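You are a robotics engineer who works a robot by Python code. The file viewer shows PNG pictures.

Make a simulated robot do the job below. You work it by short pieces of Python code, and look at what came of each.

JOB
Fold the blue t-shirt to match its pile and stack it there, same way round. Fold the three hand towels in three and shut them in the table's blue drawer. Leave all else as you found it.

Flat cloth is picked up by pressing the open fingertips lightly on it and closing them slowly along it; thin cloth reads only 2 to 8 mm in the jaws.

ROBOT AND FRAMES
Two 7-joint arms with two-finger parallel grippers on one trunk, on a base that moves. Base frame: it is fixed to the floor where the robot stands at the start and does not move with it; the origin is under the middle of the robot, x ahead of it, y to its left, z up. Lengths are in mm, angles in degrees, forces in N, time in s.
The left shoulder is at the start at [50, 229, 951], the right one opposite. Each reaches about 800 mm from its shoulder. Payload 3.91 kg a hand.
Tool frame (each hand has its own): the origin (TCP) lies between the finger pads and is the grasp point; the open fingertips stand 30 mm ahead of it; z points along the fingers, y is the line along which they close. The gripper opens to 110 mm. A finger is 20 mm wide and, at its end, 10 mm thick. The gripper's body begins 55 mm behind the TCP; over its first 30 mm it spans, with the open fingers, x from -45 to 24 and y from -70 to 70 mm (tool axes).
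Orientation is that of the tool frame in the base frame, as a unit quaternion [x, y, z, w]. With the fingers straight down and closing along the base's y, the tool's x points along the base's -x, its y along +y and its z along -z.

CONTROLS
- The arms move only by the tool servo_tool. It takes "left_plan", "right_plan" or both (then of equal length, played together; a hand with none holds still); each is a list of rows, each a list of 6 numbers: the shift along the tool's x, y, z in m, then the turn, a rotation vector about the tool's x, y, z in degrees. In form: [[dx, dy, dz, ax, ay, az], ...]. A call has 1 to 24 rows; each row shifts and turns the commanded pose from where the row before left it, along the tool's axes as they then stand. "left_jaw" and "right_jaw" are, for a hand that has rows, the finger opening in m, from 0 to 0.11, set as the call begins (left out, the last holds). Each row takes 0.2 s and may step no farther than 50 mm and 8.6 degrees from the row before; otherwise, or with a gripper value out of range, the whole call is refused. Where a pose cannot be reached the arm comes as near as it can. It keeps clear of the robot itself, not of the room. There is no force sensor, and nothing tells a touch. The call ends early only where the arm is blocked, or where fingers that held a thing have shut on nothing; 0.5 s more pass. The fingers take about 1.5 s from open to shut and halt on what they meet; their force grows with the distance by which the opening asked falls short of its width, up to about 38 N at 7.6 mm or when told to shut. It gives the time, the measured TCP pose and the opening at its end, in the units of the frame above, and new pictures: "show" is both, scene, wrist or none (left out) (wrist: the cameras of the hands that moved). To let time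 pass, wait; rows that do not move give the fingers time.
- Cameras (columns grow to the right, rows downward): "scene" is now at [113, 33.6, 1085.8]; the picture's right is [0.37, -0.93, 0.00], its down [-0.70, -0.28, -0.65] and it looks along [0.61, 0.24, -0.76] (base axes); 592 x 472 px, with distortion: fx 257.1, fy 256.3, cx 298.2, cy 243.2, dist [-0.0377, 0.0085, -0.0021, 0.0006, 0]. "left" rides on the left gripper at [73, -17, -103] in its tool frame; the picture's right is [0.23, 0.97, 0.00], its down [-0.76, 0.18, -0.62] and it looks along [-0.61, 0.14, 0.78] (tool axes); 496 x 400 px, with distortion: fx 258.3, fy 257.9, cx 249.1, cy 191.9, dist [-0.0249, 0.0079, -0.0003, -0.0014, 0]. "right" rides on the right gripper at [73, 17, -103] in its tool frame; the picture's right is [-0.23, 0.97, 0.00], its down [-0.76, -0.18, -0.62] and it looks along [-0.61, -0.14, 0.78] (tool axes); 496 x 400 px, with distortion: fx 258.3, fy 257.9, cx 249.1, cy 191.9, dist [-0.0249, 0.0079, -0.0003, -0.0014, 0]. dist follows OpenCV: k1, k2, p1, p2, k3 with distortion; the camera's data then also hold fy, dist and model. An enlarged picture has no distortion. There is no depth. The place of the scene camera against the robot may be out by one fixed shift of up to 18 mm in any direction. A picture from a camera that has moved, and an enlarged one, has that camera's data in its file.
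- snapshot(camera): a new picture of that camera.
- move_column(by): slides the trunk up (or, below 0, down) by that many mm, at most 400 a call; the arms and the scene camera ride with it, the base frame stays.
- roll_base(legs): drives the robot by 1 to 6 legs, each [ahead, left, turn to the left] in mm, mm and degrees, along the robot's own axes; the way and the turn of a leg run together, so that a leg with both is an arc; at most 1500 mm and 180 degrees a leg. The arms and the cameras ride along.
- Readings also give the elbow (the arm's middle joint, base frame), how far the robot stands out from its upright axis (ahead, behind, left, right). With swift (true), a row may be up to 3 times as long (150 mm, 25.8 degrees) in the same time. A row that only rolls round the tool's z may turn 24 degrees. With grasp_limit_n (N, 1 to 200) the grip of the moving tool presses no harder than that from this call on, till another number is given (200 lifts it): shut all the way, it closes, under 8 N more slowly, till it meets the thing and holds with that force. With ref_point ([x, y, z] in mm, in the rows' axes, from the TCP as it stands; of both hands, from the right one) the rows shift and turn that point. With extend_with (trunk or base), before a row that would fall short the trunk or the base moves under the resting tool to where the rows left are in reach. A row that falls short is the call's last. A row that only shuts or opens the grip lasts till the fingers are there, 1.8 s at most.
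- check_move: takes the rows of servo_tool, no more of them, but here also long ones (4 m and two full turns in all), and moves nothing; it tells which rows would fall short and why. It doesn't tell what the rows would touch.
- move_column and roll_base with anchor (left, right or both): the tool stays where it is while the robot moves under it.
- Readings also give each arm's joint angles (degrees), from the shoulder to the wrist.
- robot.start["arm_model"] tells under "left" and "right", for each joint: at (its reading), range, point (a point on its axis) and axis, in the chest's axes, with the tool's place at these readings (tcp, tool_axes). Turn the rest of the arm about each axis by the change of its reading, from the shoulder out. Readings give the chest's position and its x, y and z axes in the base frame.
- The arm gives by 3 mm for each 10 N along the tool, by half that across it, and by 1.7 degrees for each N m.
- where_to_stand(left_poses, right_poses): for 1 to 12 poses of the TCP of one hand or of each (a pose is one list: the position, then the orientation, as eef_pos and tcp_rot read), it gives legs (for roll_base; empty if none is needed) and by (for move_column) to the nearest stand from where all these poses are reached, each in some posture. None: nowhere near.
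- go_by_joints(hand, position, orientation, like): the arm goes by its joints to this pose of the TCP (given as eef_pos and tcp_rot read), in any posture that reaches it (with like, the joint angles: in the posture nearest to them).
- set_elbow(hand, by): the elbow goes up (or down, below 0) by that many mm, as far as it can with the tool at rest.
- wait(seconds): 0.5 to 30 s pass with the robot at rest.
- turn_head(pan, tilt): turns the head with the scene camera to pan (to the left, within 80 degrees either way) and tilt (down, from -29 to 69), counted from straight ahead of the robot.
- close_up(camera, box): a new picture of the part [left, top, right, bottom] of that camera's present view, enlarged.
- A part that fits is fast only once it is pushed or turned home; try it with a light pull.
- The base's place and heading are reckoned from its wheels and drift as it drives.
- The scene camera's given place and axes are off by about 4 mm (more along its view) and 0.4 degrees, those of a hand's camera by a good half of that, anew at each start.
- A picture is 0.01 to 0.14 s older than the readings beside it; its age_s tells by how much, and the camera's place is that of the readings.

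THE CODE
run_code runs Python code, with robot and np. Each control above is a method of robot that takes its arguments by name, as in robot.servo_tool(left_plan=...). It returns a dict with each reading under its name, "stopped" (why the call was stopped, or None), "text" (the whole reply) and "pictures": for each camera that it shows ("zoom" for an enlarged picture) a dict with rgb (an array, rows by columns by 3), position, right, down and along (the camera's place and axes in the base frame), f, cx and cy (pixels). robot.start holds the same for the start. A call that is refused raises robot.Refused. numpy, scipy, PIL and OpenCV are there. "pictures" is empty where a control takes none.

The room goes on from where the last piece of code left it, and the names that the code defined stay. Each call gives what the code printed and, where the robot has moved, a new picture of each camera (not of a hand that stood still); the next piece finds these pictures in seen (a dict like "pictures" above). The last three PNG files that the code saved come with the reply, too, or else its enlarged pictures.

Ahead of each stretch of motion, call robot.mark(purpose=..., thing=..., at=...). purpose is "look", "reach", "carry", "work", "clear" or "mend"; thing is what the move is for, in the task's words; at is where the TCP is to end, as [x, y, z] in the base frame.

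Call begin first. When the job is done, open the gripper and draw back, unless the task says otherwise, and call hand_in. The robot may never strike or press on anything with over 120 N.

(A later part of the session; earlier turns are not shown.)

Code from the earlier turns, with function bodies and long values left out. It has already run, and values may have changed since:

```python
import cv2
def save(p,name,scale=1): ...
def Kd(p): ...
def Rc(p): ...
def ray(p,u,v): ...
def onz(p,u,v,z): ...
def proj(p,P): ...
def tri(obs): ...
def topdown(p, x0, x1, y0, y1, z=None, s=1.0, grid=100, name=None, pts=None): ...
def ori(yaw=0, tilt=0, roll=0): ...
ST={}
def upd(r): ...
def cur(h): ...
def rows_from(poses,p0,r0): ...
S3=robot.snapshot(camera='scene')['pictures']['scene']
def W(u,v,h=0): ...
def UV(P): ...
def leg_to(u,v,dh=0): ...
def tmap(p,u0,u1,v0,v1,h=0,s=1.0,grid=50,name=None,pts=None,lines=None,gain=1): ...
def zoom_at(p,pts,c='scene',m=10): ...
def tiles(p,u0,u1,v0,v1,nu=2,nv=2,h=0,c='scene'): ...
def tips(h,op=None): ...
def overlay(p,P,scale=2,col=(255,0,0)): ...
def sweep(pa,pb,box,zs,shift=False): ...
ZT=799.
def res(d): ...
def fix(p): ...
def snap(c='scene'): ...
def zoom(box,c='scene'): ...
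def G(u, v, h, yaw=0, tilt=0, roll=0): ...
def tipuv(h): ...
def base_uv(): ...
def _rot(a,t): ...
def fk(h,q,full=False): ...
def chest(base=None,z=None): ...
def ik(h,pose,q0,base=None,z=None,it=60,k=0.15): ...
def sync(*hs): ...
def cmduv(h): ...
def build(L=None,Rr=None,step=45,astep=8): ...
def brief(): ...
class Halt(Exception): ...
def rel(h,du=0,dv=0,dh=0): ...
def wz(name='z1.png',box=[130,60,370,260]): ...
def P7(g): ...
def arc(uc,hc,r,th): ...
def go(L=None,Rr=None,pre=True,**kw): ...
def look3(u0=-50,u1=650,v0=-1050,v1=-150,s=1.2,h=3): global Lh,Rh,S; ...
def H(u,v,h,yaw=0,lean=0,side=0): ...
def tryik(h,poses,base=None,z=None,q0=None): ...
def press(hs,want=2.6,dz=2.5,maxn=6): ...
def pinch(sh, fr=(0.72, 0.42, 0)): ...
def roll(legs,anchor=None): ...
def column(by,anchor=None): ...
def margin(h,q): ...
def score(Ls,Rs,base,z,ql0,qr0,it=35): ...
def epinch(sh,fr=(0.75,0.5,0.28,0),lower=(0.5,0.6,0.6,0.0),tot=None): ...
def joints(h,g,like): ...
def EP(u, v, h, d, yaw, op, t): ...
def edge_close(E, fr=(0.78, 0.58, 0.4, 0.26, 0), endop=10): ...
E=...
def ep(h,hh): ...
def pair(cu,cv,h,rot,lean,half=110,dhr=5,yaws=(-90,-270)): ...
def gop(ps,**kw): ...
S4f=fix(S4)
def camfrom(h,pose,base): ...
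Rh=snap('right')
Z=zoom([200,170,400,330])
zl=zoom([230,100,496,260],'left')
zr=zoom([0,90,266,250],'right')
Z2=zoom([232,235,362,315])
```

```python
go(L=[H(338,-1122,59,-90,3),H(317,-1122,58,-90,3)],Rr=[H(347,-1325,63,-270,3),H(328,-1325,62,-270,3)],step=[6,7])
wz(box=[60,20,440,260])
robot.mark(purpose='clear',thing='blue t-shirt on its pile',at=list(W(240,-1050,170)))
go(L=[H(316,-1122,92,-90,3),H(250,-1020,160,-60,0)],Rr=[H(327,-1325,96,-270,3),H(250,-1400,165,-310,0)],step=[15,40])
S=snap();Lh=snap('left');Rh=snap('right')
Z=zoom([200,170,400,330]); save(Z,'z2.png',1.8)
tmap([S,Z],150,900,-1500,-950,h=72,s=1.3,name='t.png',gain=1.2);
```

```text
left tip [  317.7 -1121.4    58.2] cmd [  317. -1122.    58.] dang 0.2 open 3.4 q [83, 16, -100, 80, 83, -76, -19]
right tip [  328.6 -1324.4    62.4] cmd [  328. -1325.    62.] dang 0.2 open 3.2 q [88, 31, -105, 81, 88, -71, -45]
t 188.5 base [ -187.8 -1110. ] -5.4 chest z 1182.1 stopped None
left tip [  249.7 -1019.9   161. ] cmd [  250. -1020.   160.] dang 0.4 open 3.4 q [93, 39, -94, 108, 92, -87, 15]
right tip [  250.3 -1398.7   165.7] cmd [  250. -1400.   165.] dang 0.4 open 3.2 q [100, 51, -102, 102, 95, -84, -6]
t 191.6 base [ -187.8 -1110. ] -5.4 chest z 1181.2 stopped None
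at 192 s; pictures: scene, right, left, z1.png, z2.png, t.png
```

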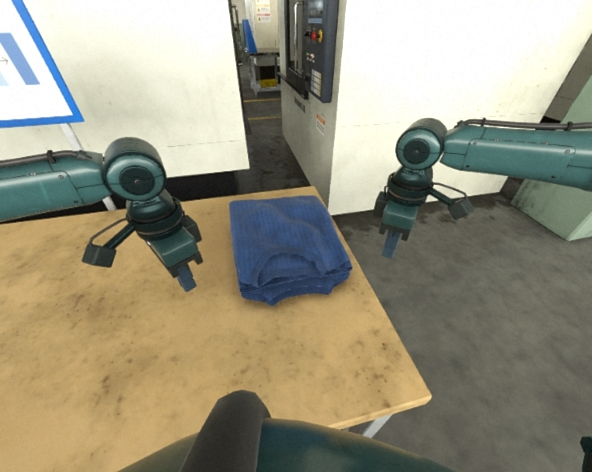

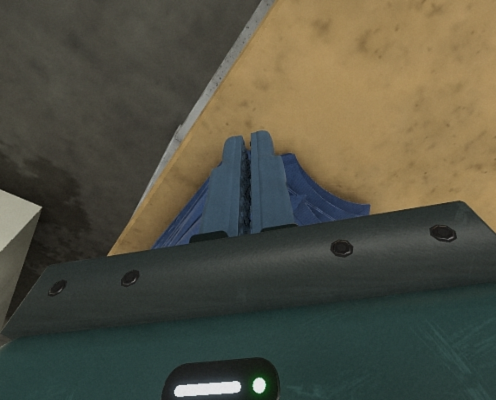

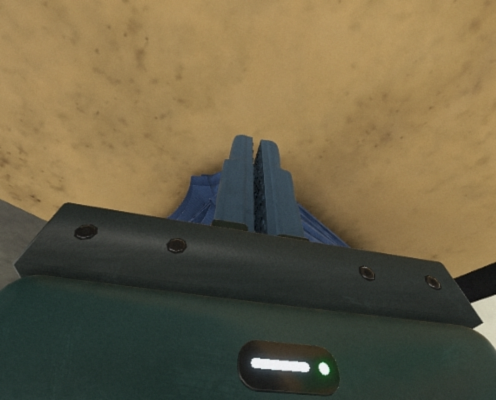

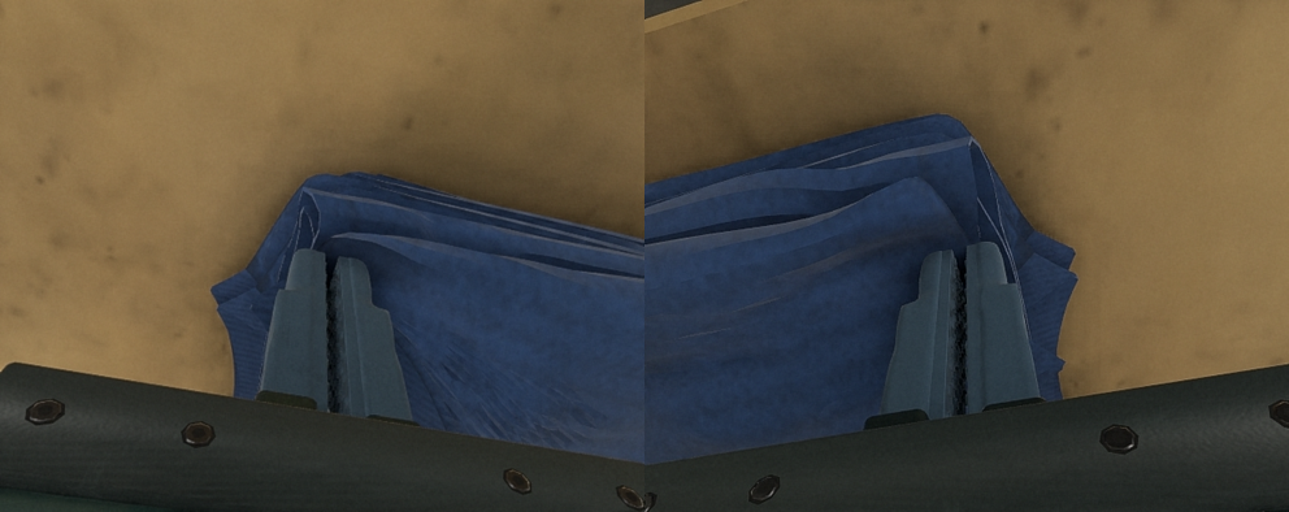

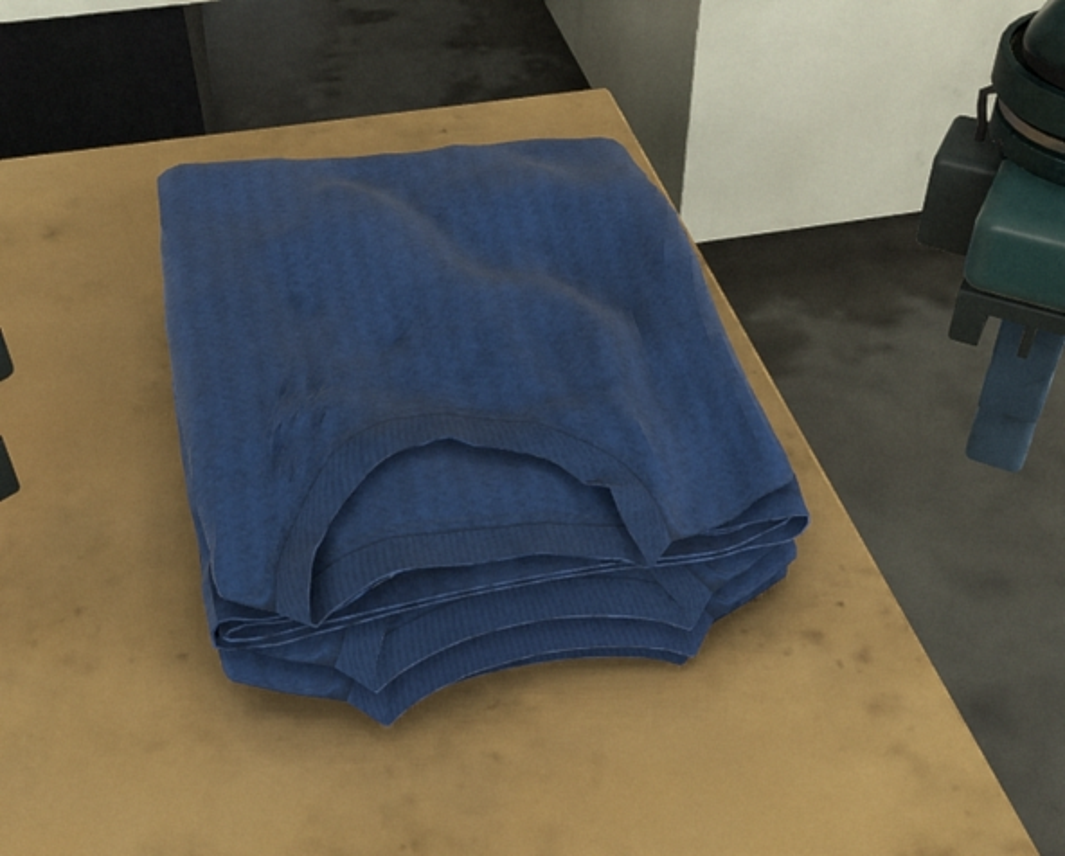

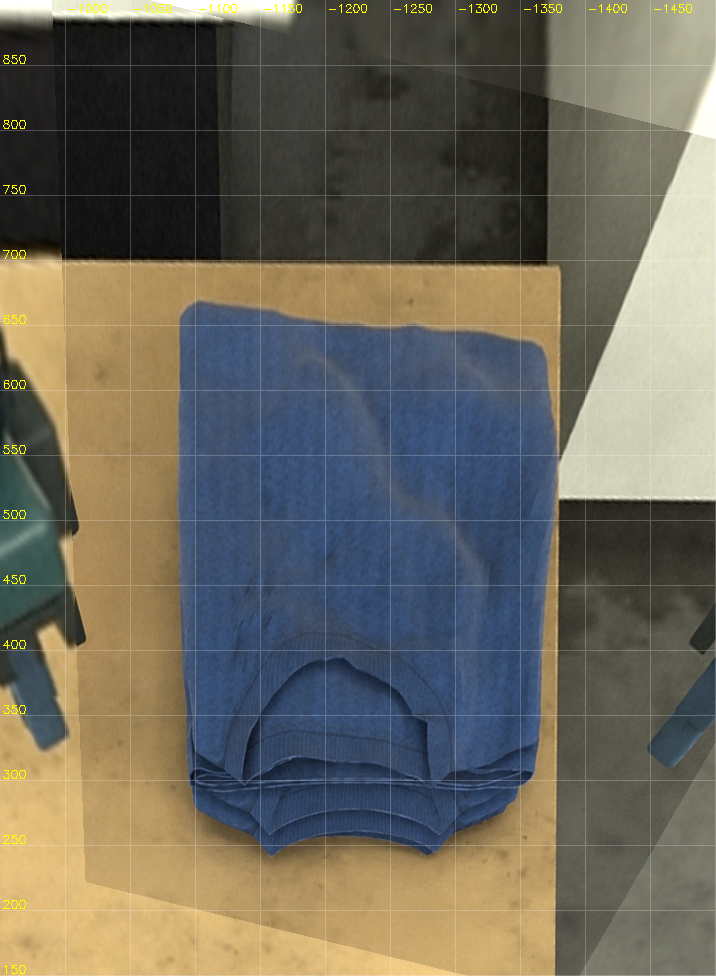

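```python
S3f=fix(S3)
A,e=tri([(S3f,245.5,148.5),(S4f,0,0)]) if False else (None,None)
BL,e1=tri([(S3f,249.5,226),(S4f,105.5,122.5)]); BR,e2=tri([(S3f,366.5,218),(S4f,267,113.5)])
print(UV(BL),e1,UV(BR),e2)
def wallmap(p,s=2):
    ex=(BR-BL); Lw=np.linalg.norm(ex); ex/=Lw; ex[2]=0
    a=np.arange(-20,Lw+20,1/s); b=np.arange(420,-20,-1/s)
    Aa,Bb=np.meshgrid(a,b)
    P=BL+Aa.ravel()[:,None]*ex+Bb.ravel()[:,None]*np.array([0,0,1.])
    uv=proj(p,P).astype(np.float32)
    return cv2.remap(p['rgb'],uv[:,0].reshape(Aa.shape),uv[:,1].reshape(Aa.shape),cv2.INTER_CUBIC)
save(wallmap(S4f,1.6),'z1.png')
```

```text
[862.1 -89.1 288.1] [1.2, 1.2] [ 853.3 -711.6  288.6] [4.7, 4.7]
at 192 s; pictures: z1.png
```

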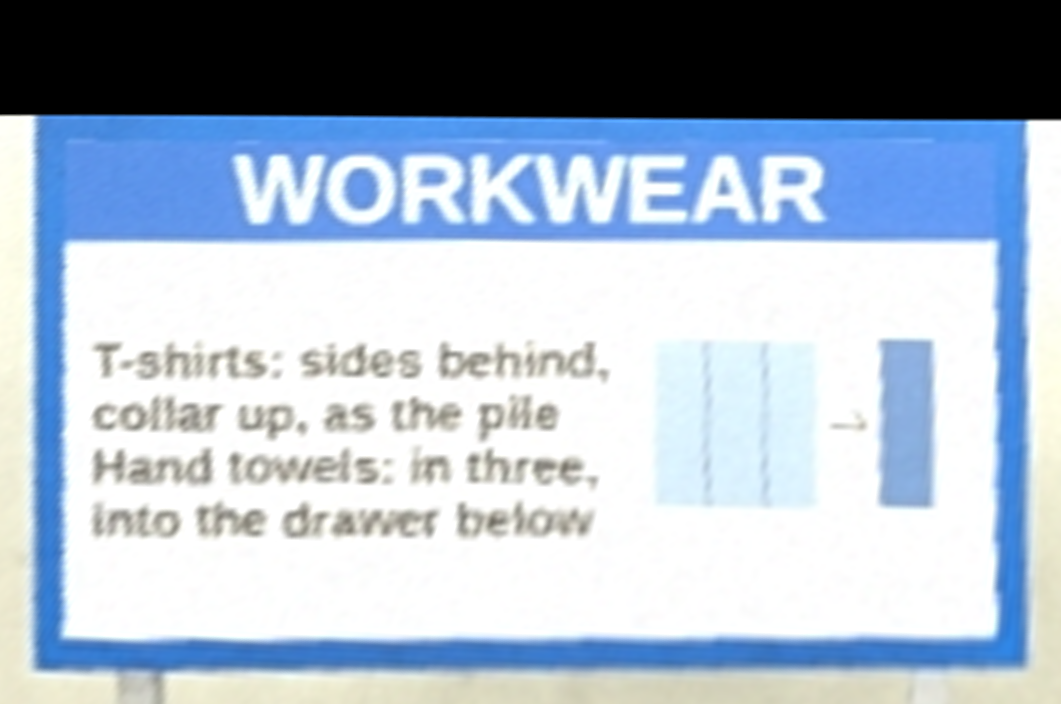

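```python
robot.mark(purpose='reach',thing='green hand towel',at=list(W(60,120,160)))
roll([leg_to(-375,-10,0)]); brief()
upd(robot.turn_head(pan=12,tilt=45))
S=snap(); T=tiles(S,0,850,-250,680,2,3)
tmap(T,-100,880,-350,750,h=0,s=1.1,name='t.png',gain=1.1);
```

```text
left tip [ 78.6 142.6 160.3] cmd [ 78.6 142.6 160.3] dang 0.0 open 3.4 q [93, 39, -94, 108, 92, -87, 15]
right tip [ 104.6 -236.1  165. ] cmd [ 104.6 -236.1  165. ] dang 0.0 open 3.2 q [100, 51, -102, 102, 95, -84, -6]
t 201.5 base [-356.1   24.3] -1.8 chest z 1181.4 stopped None
at 203 s; pictures: scene, right, left, t.png
```

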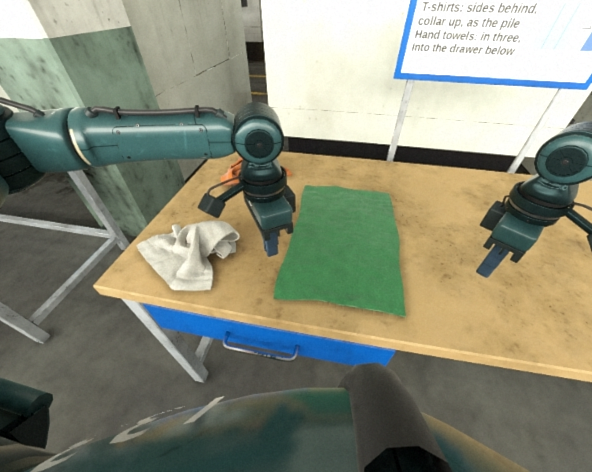

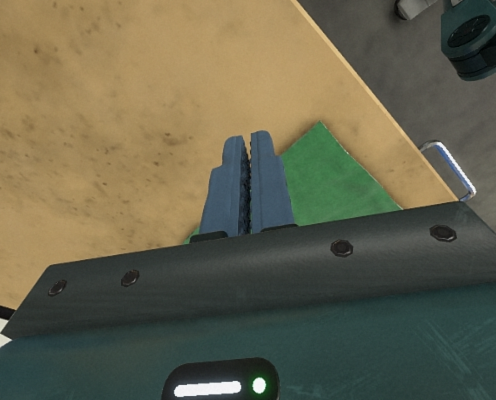

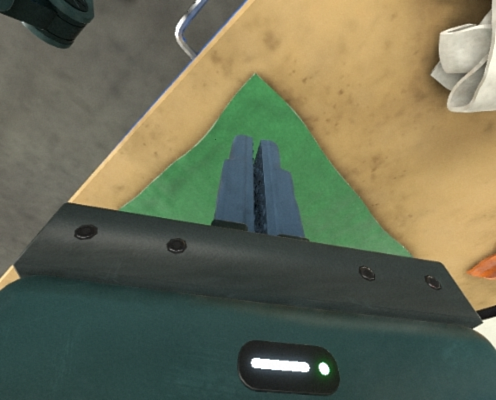

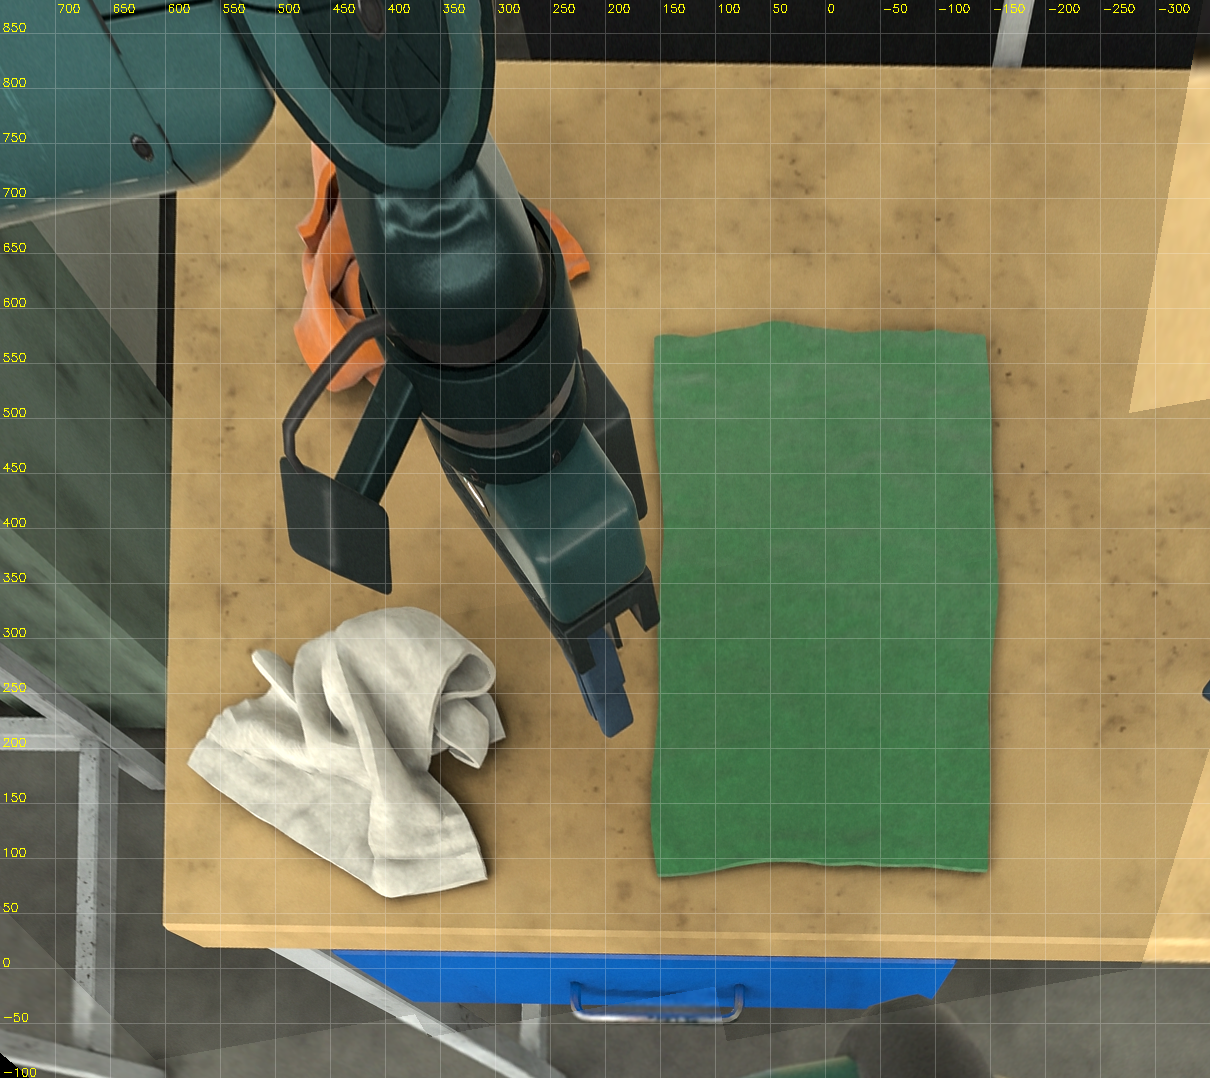

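```python
def ep(h,hh): e=E[h]; return EP(e['u'],e['v'],hh,e['d'],e['yaw'],e['op'],e['t0'])
E={'left':dict(u=115,v=124,d=(-1,0),yaw=-90,op=42,t0=4,t1=10),'right':dict(u=121,v=-118,d=(-1,0),yaw=-270,op=42,t0=4,t1=10)}
robot.mark(purpose='reach',thing='green hand towel: near corners',at=list(ep('left',3)[0]))
go(L=[ep('left',36)],Rr=[ep('right',41)],lj=42,rj=42)
def handmaps(hl=5,hr=10,w=110,s=2.5,name='t3.png'):
    global Lh,Rh
    Lh=snap('left');Rh=snap('right'); out=[]
    for h,p,hh in(('left',Lh,hl),('right',Rh,hr)):
        t=tipuv(h); u=int(t[0]);v=int(t[1])
        out.append(tmap(p,u-w,u+w,v-w,v+w,h=hh,s=s,grid=20,pts=[UV(x) for x in tips(h)]))
    save(np.hstack(out),name)
handmaps()
```

```text
left tip [ 94.5 124.6  35.2] cmd [ 94.1 124.   34.5] dang 0.2 open 42.3 q [82, 33, -103, 102, 75, -73, -16]
right tip [  99.5 -117.6   40.1] cmd [ 100.1 -118.    39.5] dang 0.1 open 42.1 q [87, 33, -108, 100, 80, -69, -22]
t 204.8 base [-356.1   24.4] -1.8 chest z 1181.8 stopped None
at 205 s; pictures: scene, right, left, t3.png
```

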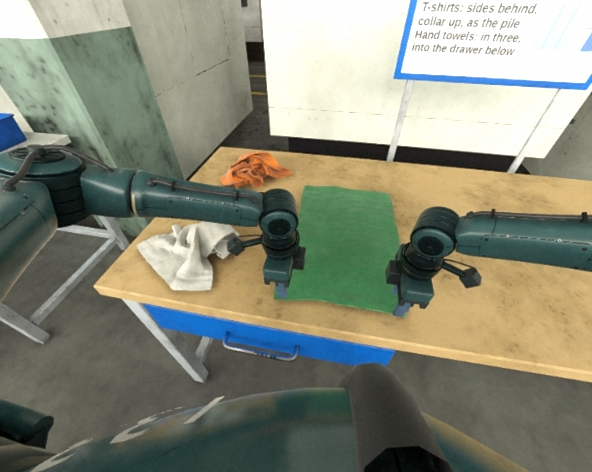

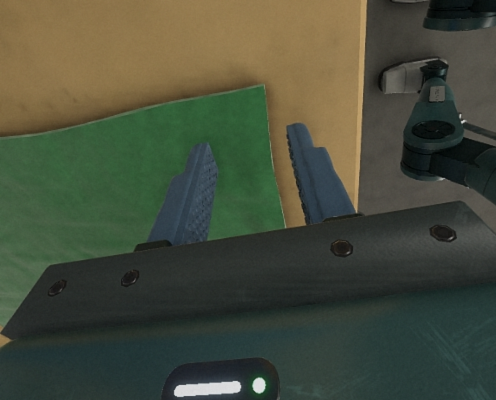

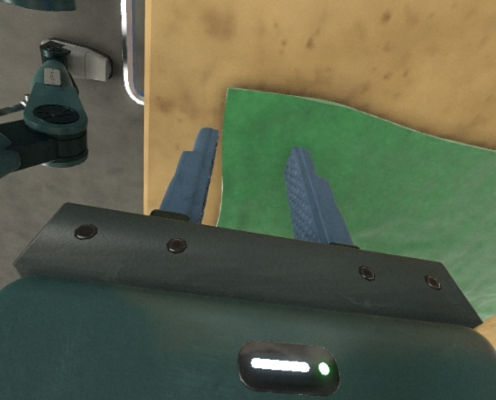

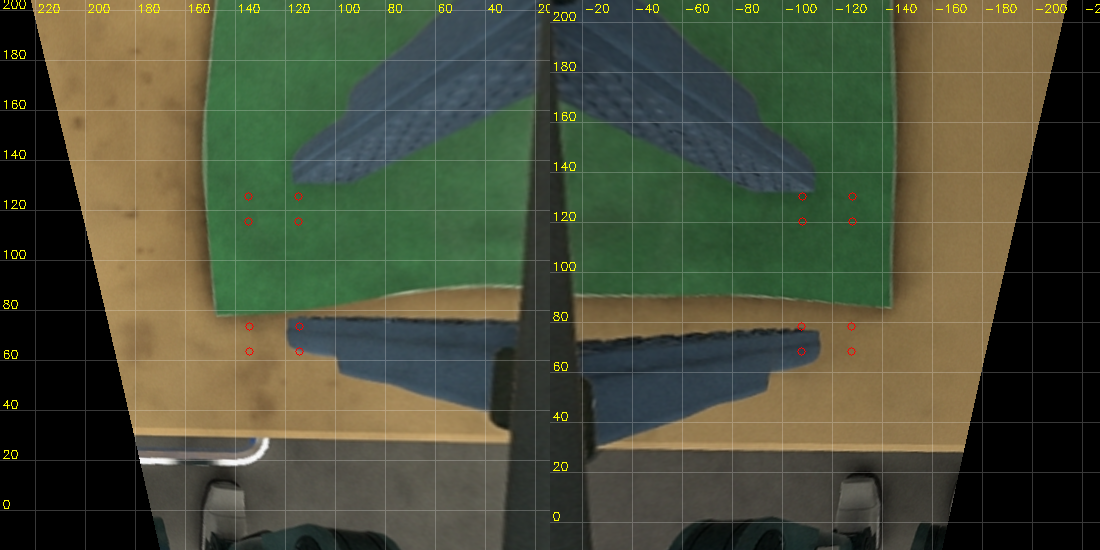

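```python
def edge_close(E,fr=(0.7,0.42,0),endop=6):
    hin={h:cmduv(h)[2]+e['op']/2*np.sin(np.radians(e['t0'])) for h,e in E.items()}
    for f in fr:
        w={}
        for h,e in E.items():
            th=(e['op']+5)*np.sin(np.radians(e['t0']))
            def pose(op):
                t=min(e['t1'],np.degrees(np.arcsin(min(1,th/(op+5))))); return EP(e['u'],e['v'],hin[h],e['d'],e['yaw'],op,t)
            w[h]=[pose(e['op']*f)] if f>0 else [pose(endop+5),pose(endop)]
        try: go(L=w.get('left'),Rr=w.get('right'),lj=E['left']['op']*f if 'left' in E else None,rj=E['right']['op']*f if 'right' in E else None,quiet=True,pre=False)
        except Halt:
            if 'held thing' not in str(ST['stopped']): raise
    brief()
E['right']['u']=124; E['left']['v']=121; E['right']['v']=-116
go(L=[ep('left',14),ep('left',0.5)],Rr=[ep('right',19),ep('right',5.5)],step=[20,7],quiet=True)
press(['left','right'],want=3)
edge_close(E)
wz(box=[100,20,400,260])
```

```text
{'left': (np.float64(0.9), np.float64(-1.0)), 'right': (np.float64(7.7), np.float64(4.0))}
{'left': (np.float64(0.9), np.float64(-2.4)), 'right': (np.float64(7.7), np.float64(4.0))}
left tip [111.2 121.    0.9] cmd [112.  121.   -1.5] dang 0.2 open 6.4 q [78, 32, -105, 99, 65, -68, -13]
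right tip [ 119.4 -114.6    8.3] cmd [ 121. -116.    5.] dang 0.2 open 6.2 q [83, 31, -110, 97, 70, -64, -19]
t 208.6 base [-356.1   24.4] -1.8 chest z 1182.0 stopped None
at 209 s; pictures: scene, right, left, z1.png
```

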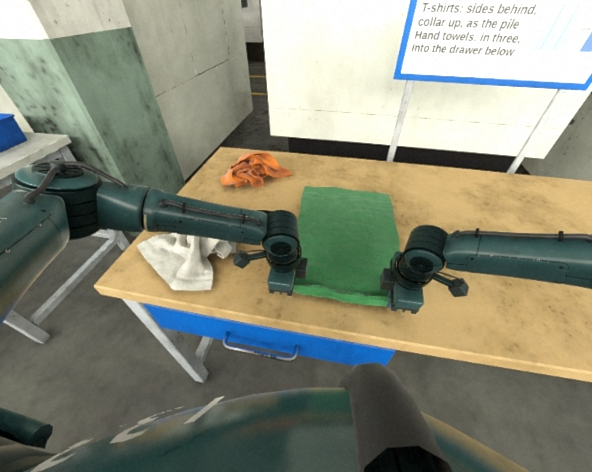

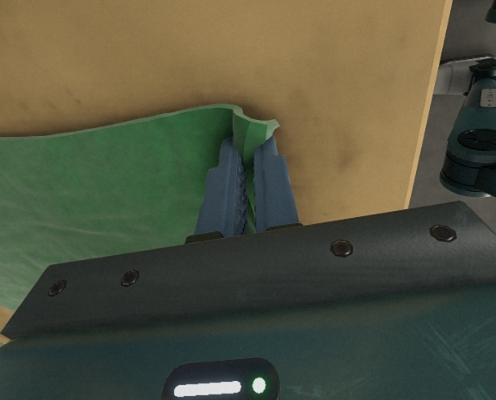

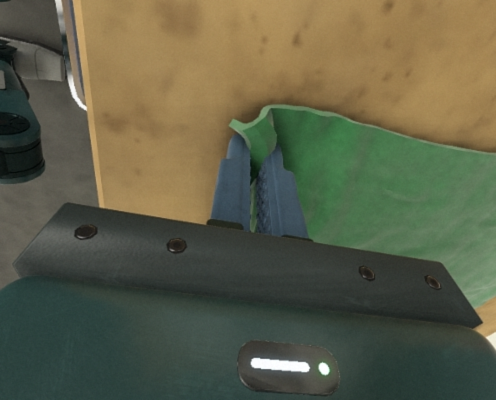

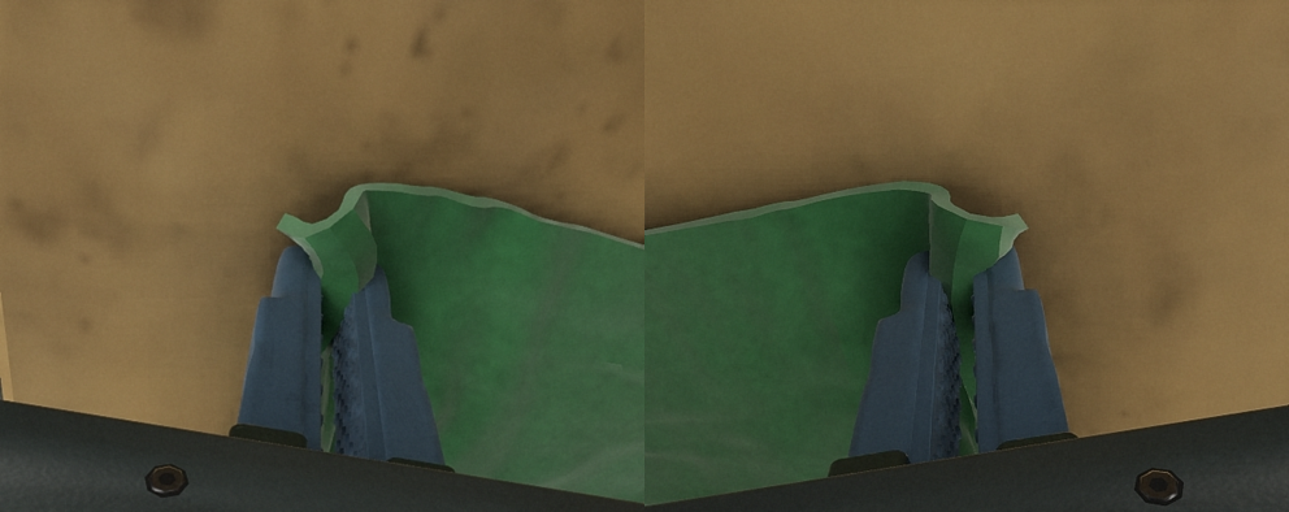

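```python
robot.mark(purpose='work',thing='green hand towel: draw it nearer for folding',at=list(H(-66,121,28,-90,10)[0]))
go(L=[H(106,121,16,-90,12),H(-66,121,28,-90,5)],Rr=[H(115,-116,22,-270,12),H(-57,-116,34,-270,5)],step=[9,28])
S=snap(); T=tiles(S,0,600,-250,250,2,2)
tmap(T,-150,650,-300,350,h=4,s=1.2,name='t.png',gain=1.1);
```

```text
left tip [-66.1 121.5  28.3] cmd [-66. 121.  28.] dang 0.2 open 5.7 q [77, 36, -109, 133, 59, -80, 14]
right tip [ -57.  -116.    34.3] cmd [ -57. -116.   34.] dang 0.3 open 5.7 q [84, 40, -114, 132, 62, -74, 6]
t 211.1 base [-356.1   24.4] -1.8 chest z 1181.3 stopped None
at 211 s; pictures: scene, right, left, t.png
```

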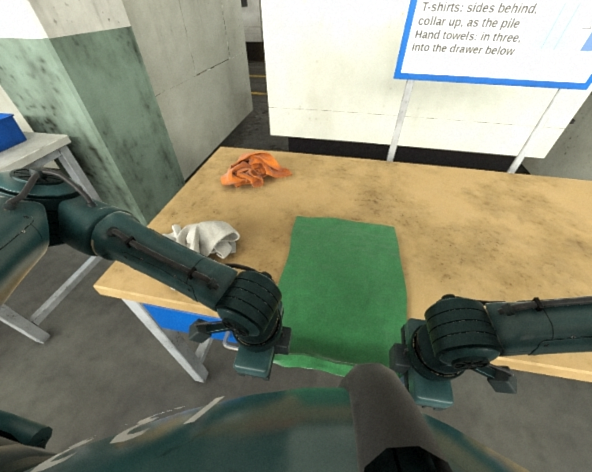

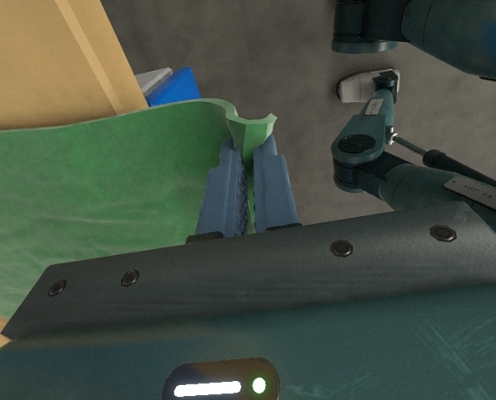

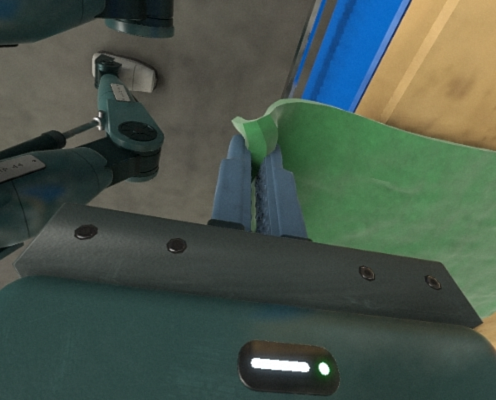

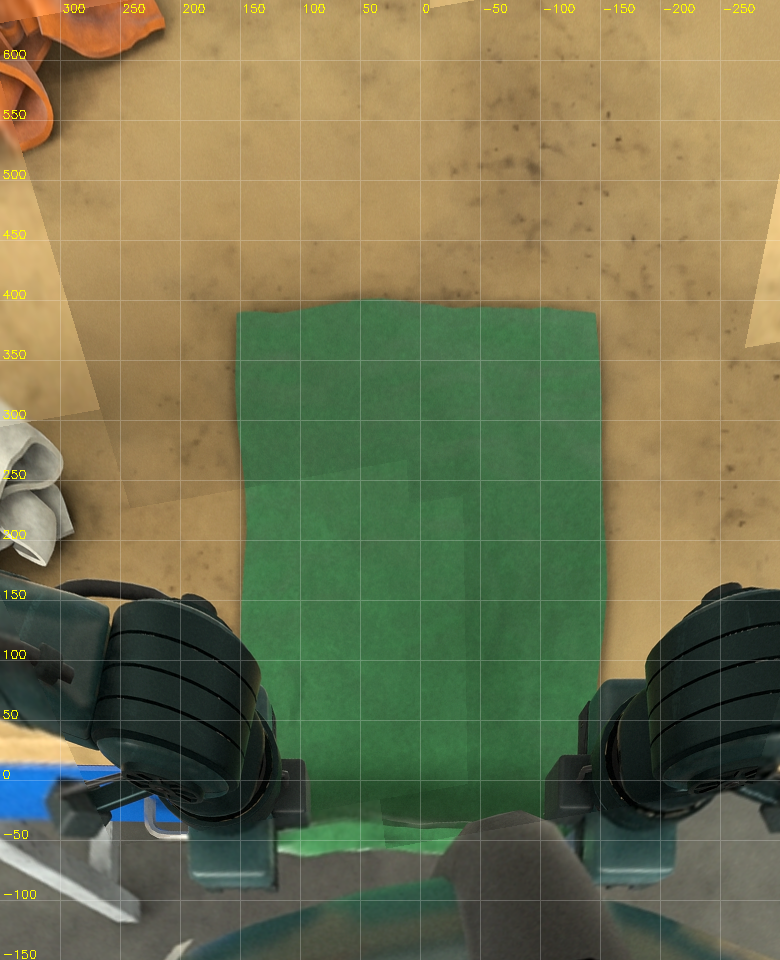

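```python
robot.mark(purpose='work',thing='green hand towel: fold near third',at=list(H(160,121,16,-90,-30)[0]))
go(L=[H(45,121,106,-90,-10)],Rr=[H(52,-116,112,-270,-10)],step=28,quiet=True)
roll([leg_to(-250,24,-1.8)],anchor='both'); brief()
du=tipuv('left')[0]-45
go(L=[H(70+du,121,98,-90,-16),H(150+du,121,26,-90,-30),H(162+du,121,17,-90,-32)],Rr=[H(77+du,-116,104,-270,-16),H(157+du,-116,32,-270,-30),H(169+du,-116,23,-270,-32)],step=[25,25,12])
def lookT(v0=-300,v1=350,u0=-50,u1=550,h=6,s=1.4,name='t.png',gain=1.1):
    global S
    S=snap(); T=tiles(S,max(u0,0),u1,v0,v1,2,2); tmap(T,u0,u1,v0,v1,h=h,s=s,name=name,gain=gain)
lookT(); wz(box=[0,0,496,280])
```

```text
left tip [ 46.  121.4 105.3] cmd [ 46.  121.4 105.3] dang 0.0 open 5.6 q [86, 39, -98, 127, 90, -83, 0]
right tip [  52.5 -115.9  111.7] cmd [  52.5 -115.9  111.7] dang 0.0 open 5.7 q [93, 41, -104, 125, 94, -80, -9]
t 216.4 base [-248.2   20.1] -2.1 chest z 1181.6 stopped None
left tip [162.6 121.2  16.8] cmd [163. 121.  17.] dang 0.2 open 5.5 q [75, 23, -99, 72, 106, -91, -40]
right tip [ 169.8 -115.7   22.7] cmd [ 170. -116.   23.] dang 0.3 open 5.6 q [79, 20, -105, 68, 110, -92, -46]
t 219.1 base [-248.1   20.1] -2.1 chest z 1181.5 stopped None
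at 219 s; pictures: scene, right, left, t.png, z1.png
```

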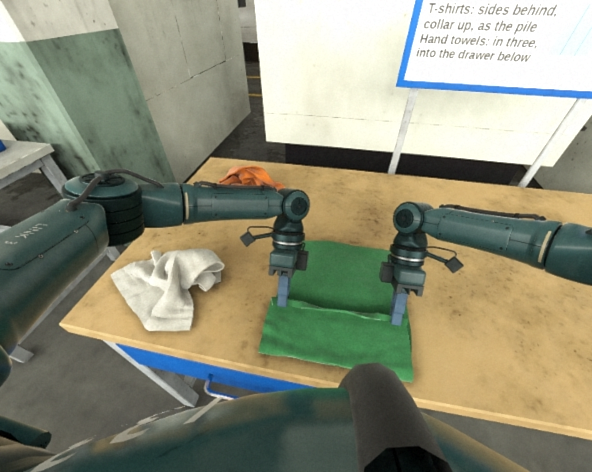

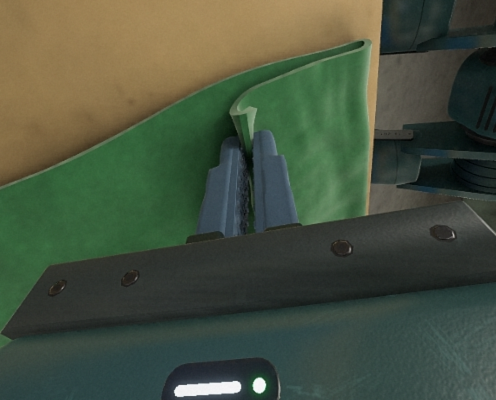

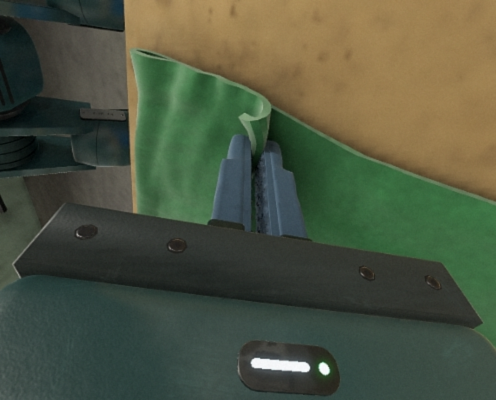

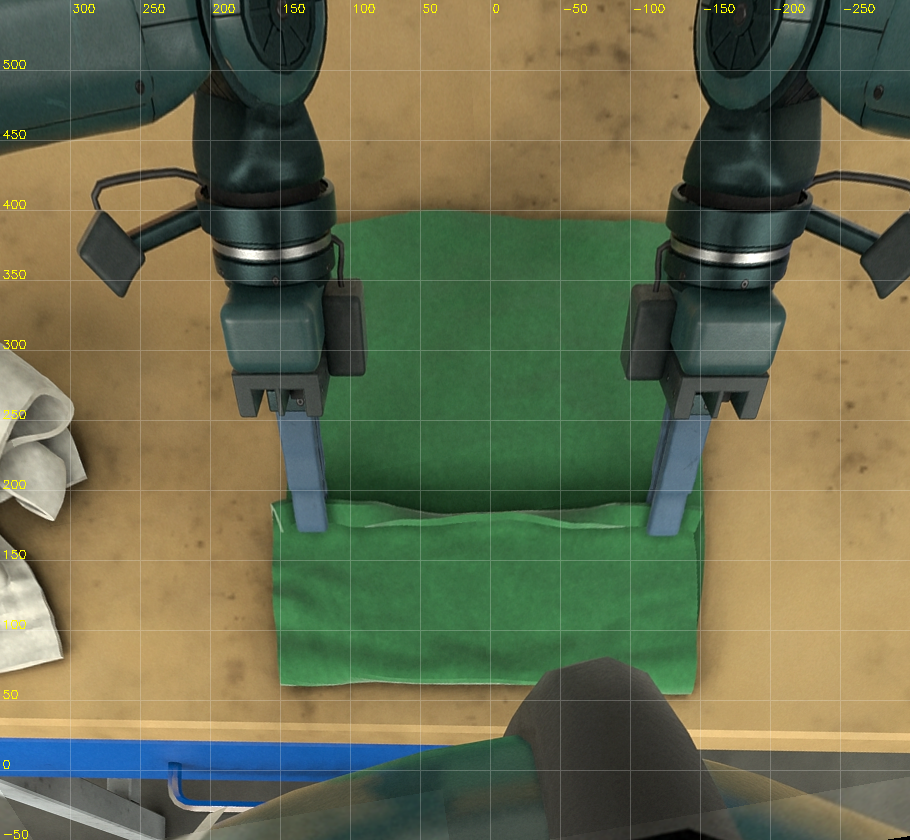

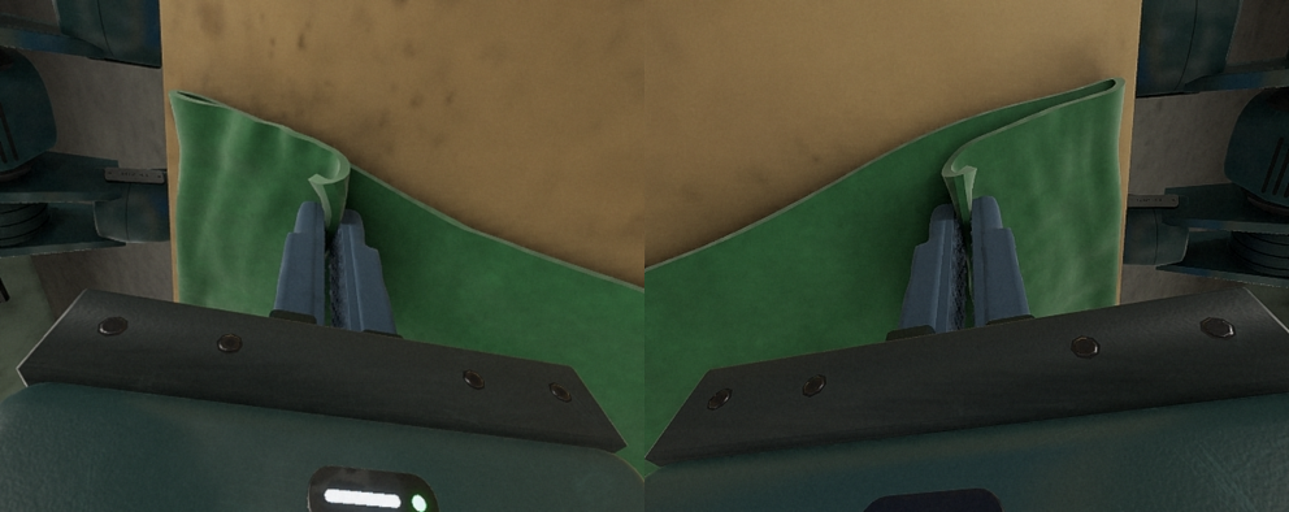

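```python
robot.mark(purpose='clear',thing='green hand towel: near third',at=list(H(215,121,17,-90,-5)[0]))
go(L=[H(165,121,19,-90,-24),H(168,121,18,-90,-16)],Rr=[H(172,-116,25,-270,-24),H(175,-116,24,-270,-16)],lj=28,rj=28,quiet=True)
go(L=[H(215,121,16,-90,-4)],Rr=[H(222,-116,22,-270,-4)],step=14,quiet=True)
E={'left':dict(u=350,v=121,d=(1,0),yaw=-90,op=42,t0=4,t1=10),'right':dict(u=356,v=-116,d=(1,0),yaw=-270,op=42,t0=4,t1=10)}
robot.mark(purpose='reach',thing='green hand towel: far corners',at=list(ep('left',3)[0]))
go(L=[H(270,121,40,-90,-4),ep('left',36)],Rr=[H(277,-116,46,-270,-4),ep('right',41)],lj=42,rj=42,step=35)
lookT(); handmaps()
```

```text
PRECHECK 5 right hand would fall short: row 5 (row 5: the arm is stretched; short by 6.0 mm and 0.0 degrees; the last pose is in reach with the trunk moved by -50.0 mm; with extend_with the robot looks for a place from which the rows are in reach)
Traceback (most recent call last):
  File "code81", line 7, in <module>
    go(L=[H(270,121,40,-90,-4),ep('left',36)],Rr=[H(277,-116,46,-270,-4),ep('right',41)],lj=42,rj=42,step=35)
    ~~^^^^^^^^^^^^^^^^^^^^^^^^^^^^^^^^^^^^^^^^^^^^^^^^^^^^^^^^^^^^^^^^^^^^^^^^^^^^^^^^^^^^^^^^^^^^^^^^^^^^^^^
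  File "code28", line 9, in go
    print('PRECHECK',n,r['text']); raise Halt()
                                   ^^^^^^^^^^^^
Halt
at 222 s; pictures: scene, right, left
```

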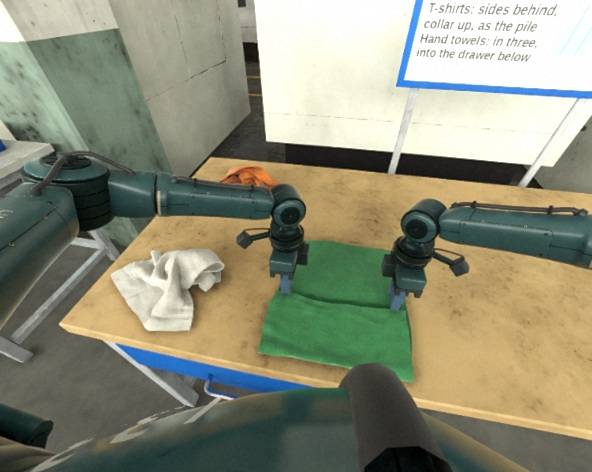

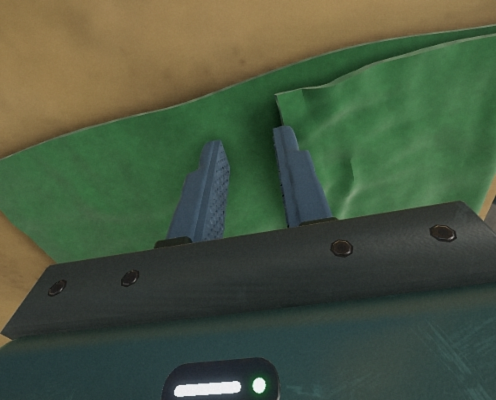

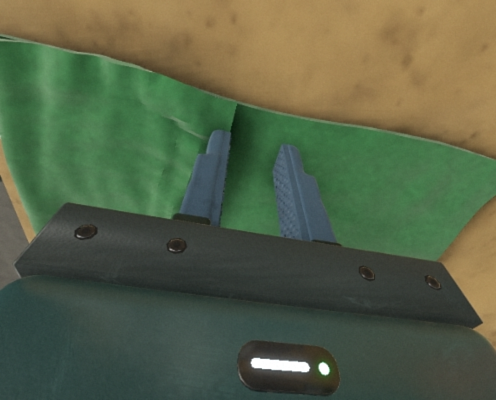

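```python
go(L=[H(260,121,42,-90,-4)],Rr=[H(267,-116,48,-270,-4)],lj=42,rj=42,step=30,quiet=True)
roll([[42,0,0]])
go(L=[ep('left',36)],Rr=[ep('right',41)],step=35)
lookT(); handmaps()
```

```text
left tip [371.  121.2  34.7] cmd [370.9 121.   34.5] dang 0.2 open 41.4 q [80, 15, -97, 53, 90, -80, -50]
right tip [ 377.1 -116.2   39.5] cmd [ 376.9 -116.    39.5] dang 0.1 open 41.6 q [82, 11, -101, 46, 95, -79, -57]
t 225.0 base [-205.    21.4] -1.9 chest z 1181.3 stopped None
at 225 s; pictures: scene, right, left, t.png, t3.png
```

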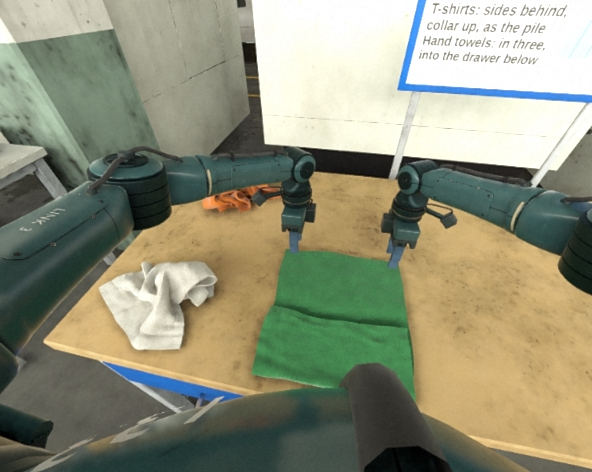

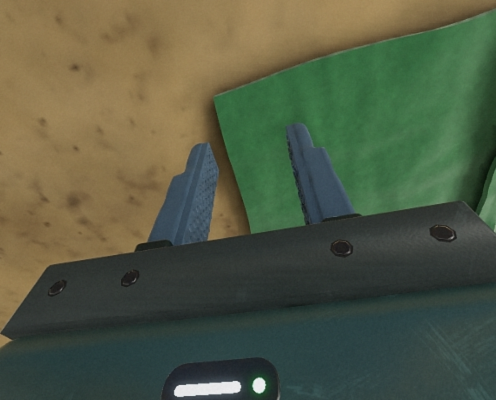

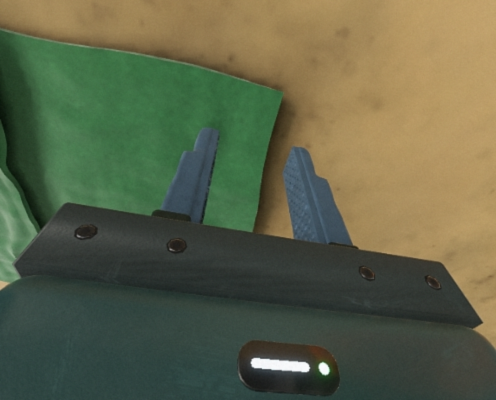

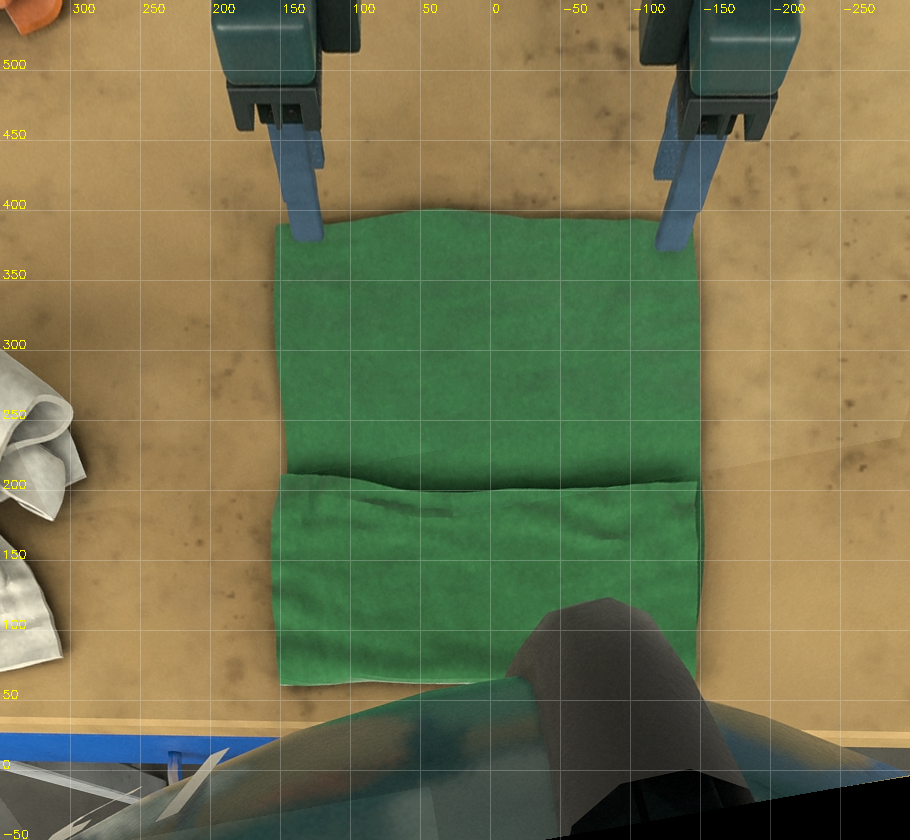

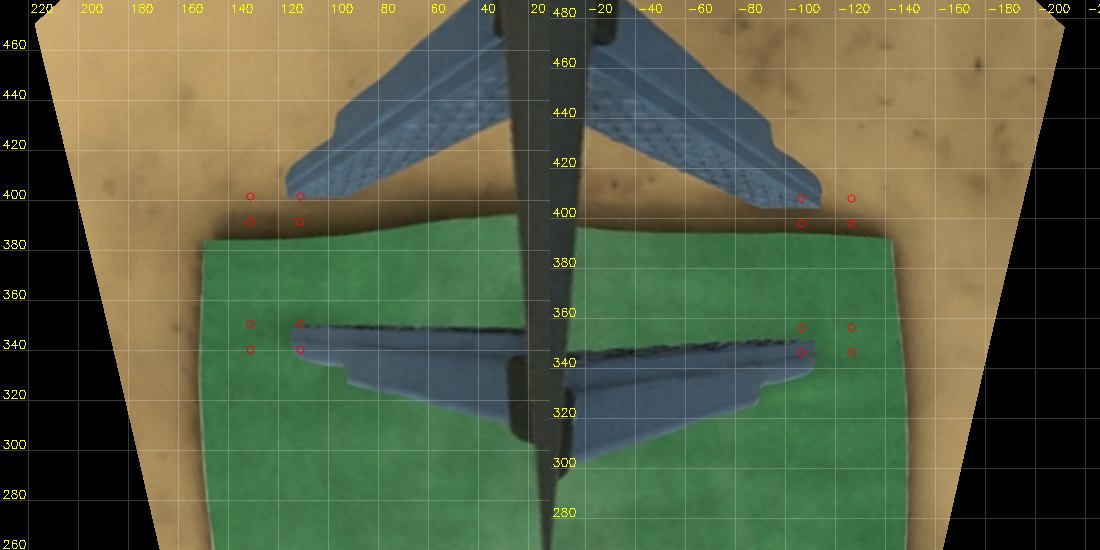

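```python
E['left']['u']=349;E['right']['u']=357
go(L=[ep('left',14),ep('left',-1)],Rr=[ep('right',19),ep('right',5.5)],step=[20,7],quiet=True)
press(['left','right'],want=3)
edge_close(E)
assert 2<ST['left_opening']<12 and 2<ST['right_opening']<12
robot.mark(purpose='work',thing='green hand towel: fold far third',at=list(H(96,121,23,-90,30)[0]))
def two(pts,vl,vr,dur=7,dhr=6,yl=-90,yr=-270,**kw):
    return go(L=[H(u,vl,h,yl,ln) for u,h,ln in pts],Rr=[H(u+dur,vr,h+dhr,yr,ln) for u,h,ln in pts],**kw)
two([(338,16,-6),(228,112,8),(202,112,14),(108,32,28),(96,23,30)],121,-116,step=[10,28,26,26,12])
lookT(); wz(box=[0,0,496,280])
```

```text
{'left': (np.float64(-0.9), np.float64(-2.5)), 'right': (np.float64(8.5), np.float64(4.0))}
{'left': (np.float64(-1.2), np.float64(-4.2)), 'right': (np.float64(8.5), np.float64(4.0))}
left tip [352.5 120.9  -0.8] cmd [352.  121.   -3.3] dang 0.2 open 4.3 q [76, 12, -98, 46, 93, -81, -54]
right tip [ 361.9 -115.8    8.2] cmd [ 360. -116.    5.] dang 0.4 open 4.6 q [77, 7, -100, 37, 96, -82, -62]
t 228.9 base [-205.    21.4] -1.9 chest z 1181.3 stopped None
left tip [ 96.1 121.2  23. ] cmd [ 96. 121.  23.] dang 0.4 open 4.2 q [72, 31, -120, 139, 23, -94, 31]
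right tip [ 103.7 -116.5   29. ] cmd [ 103. -116.   29.] dang 0.2 open 4.3 q [77, 36, -123, 140, 23, -87, 26]
t 233.4 base [-205.    21.4] -1.9 chest z 1181.7 stopped None
at 234 s; pictures: scene, right, left, t.png, z1.png
```

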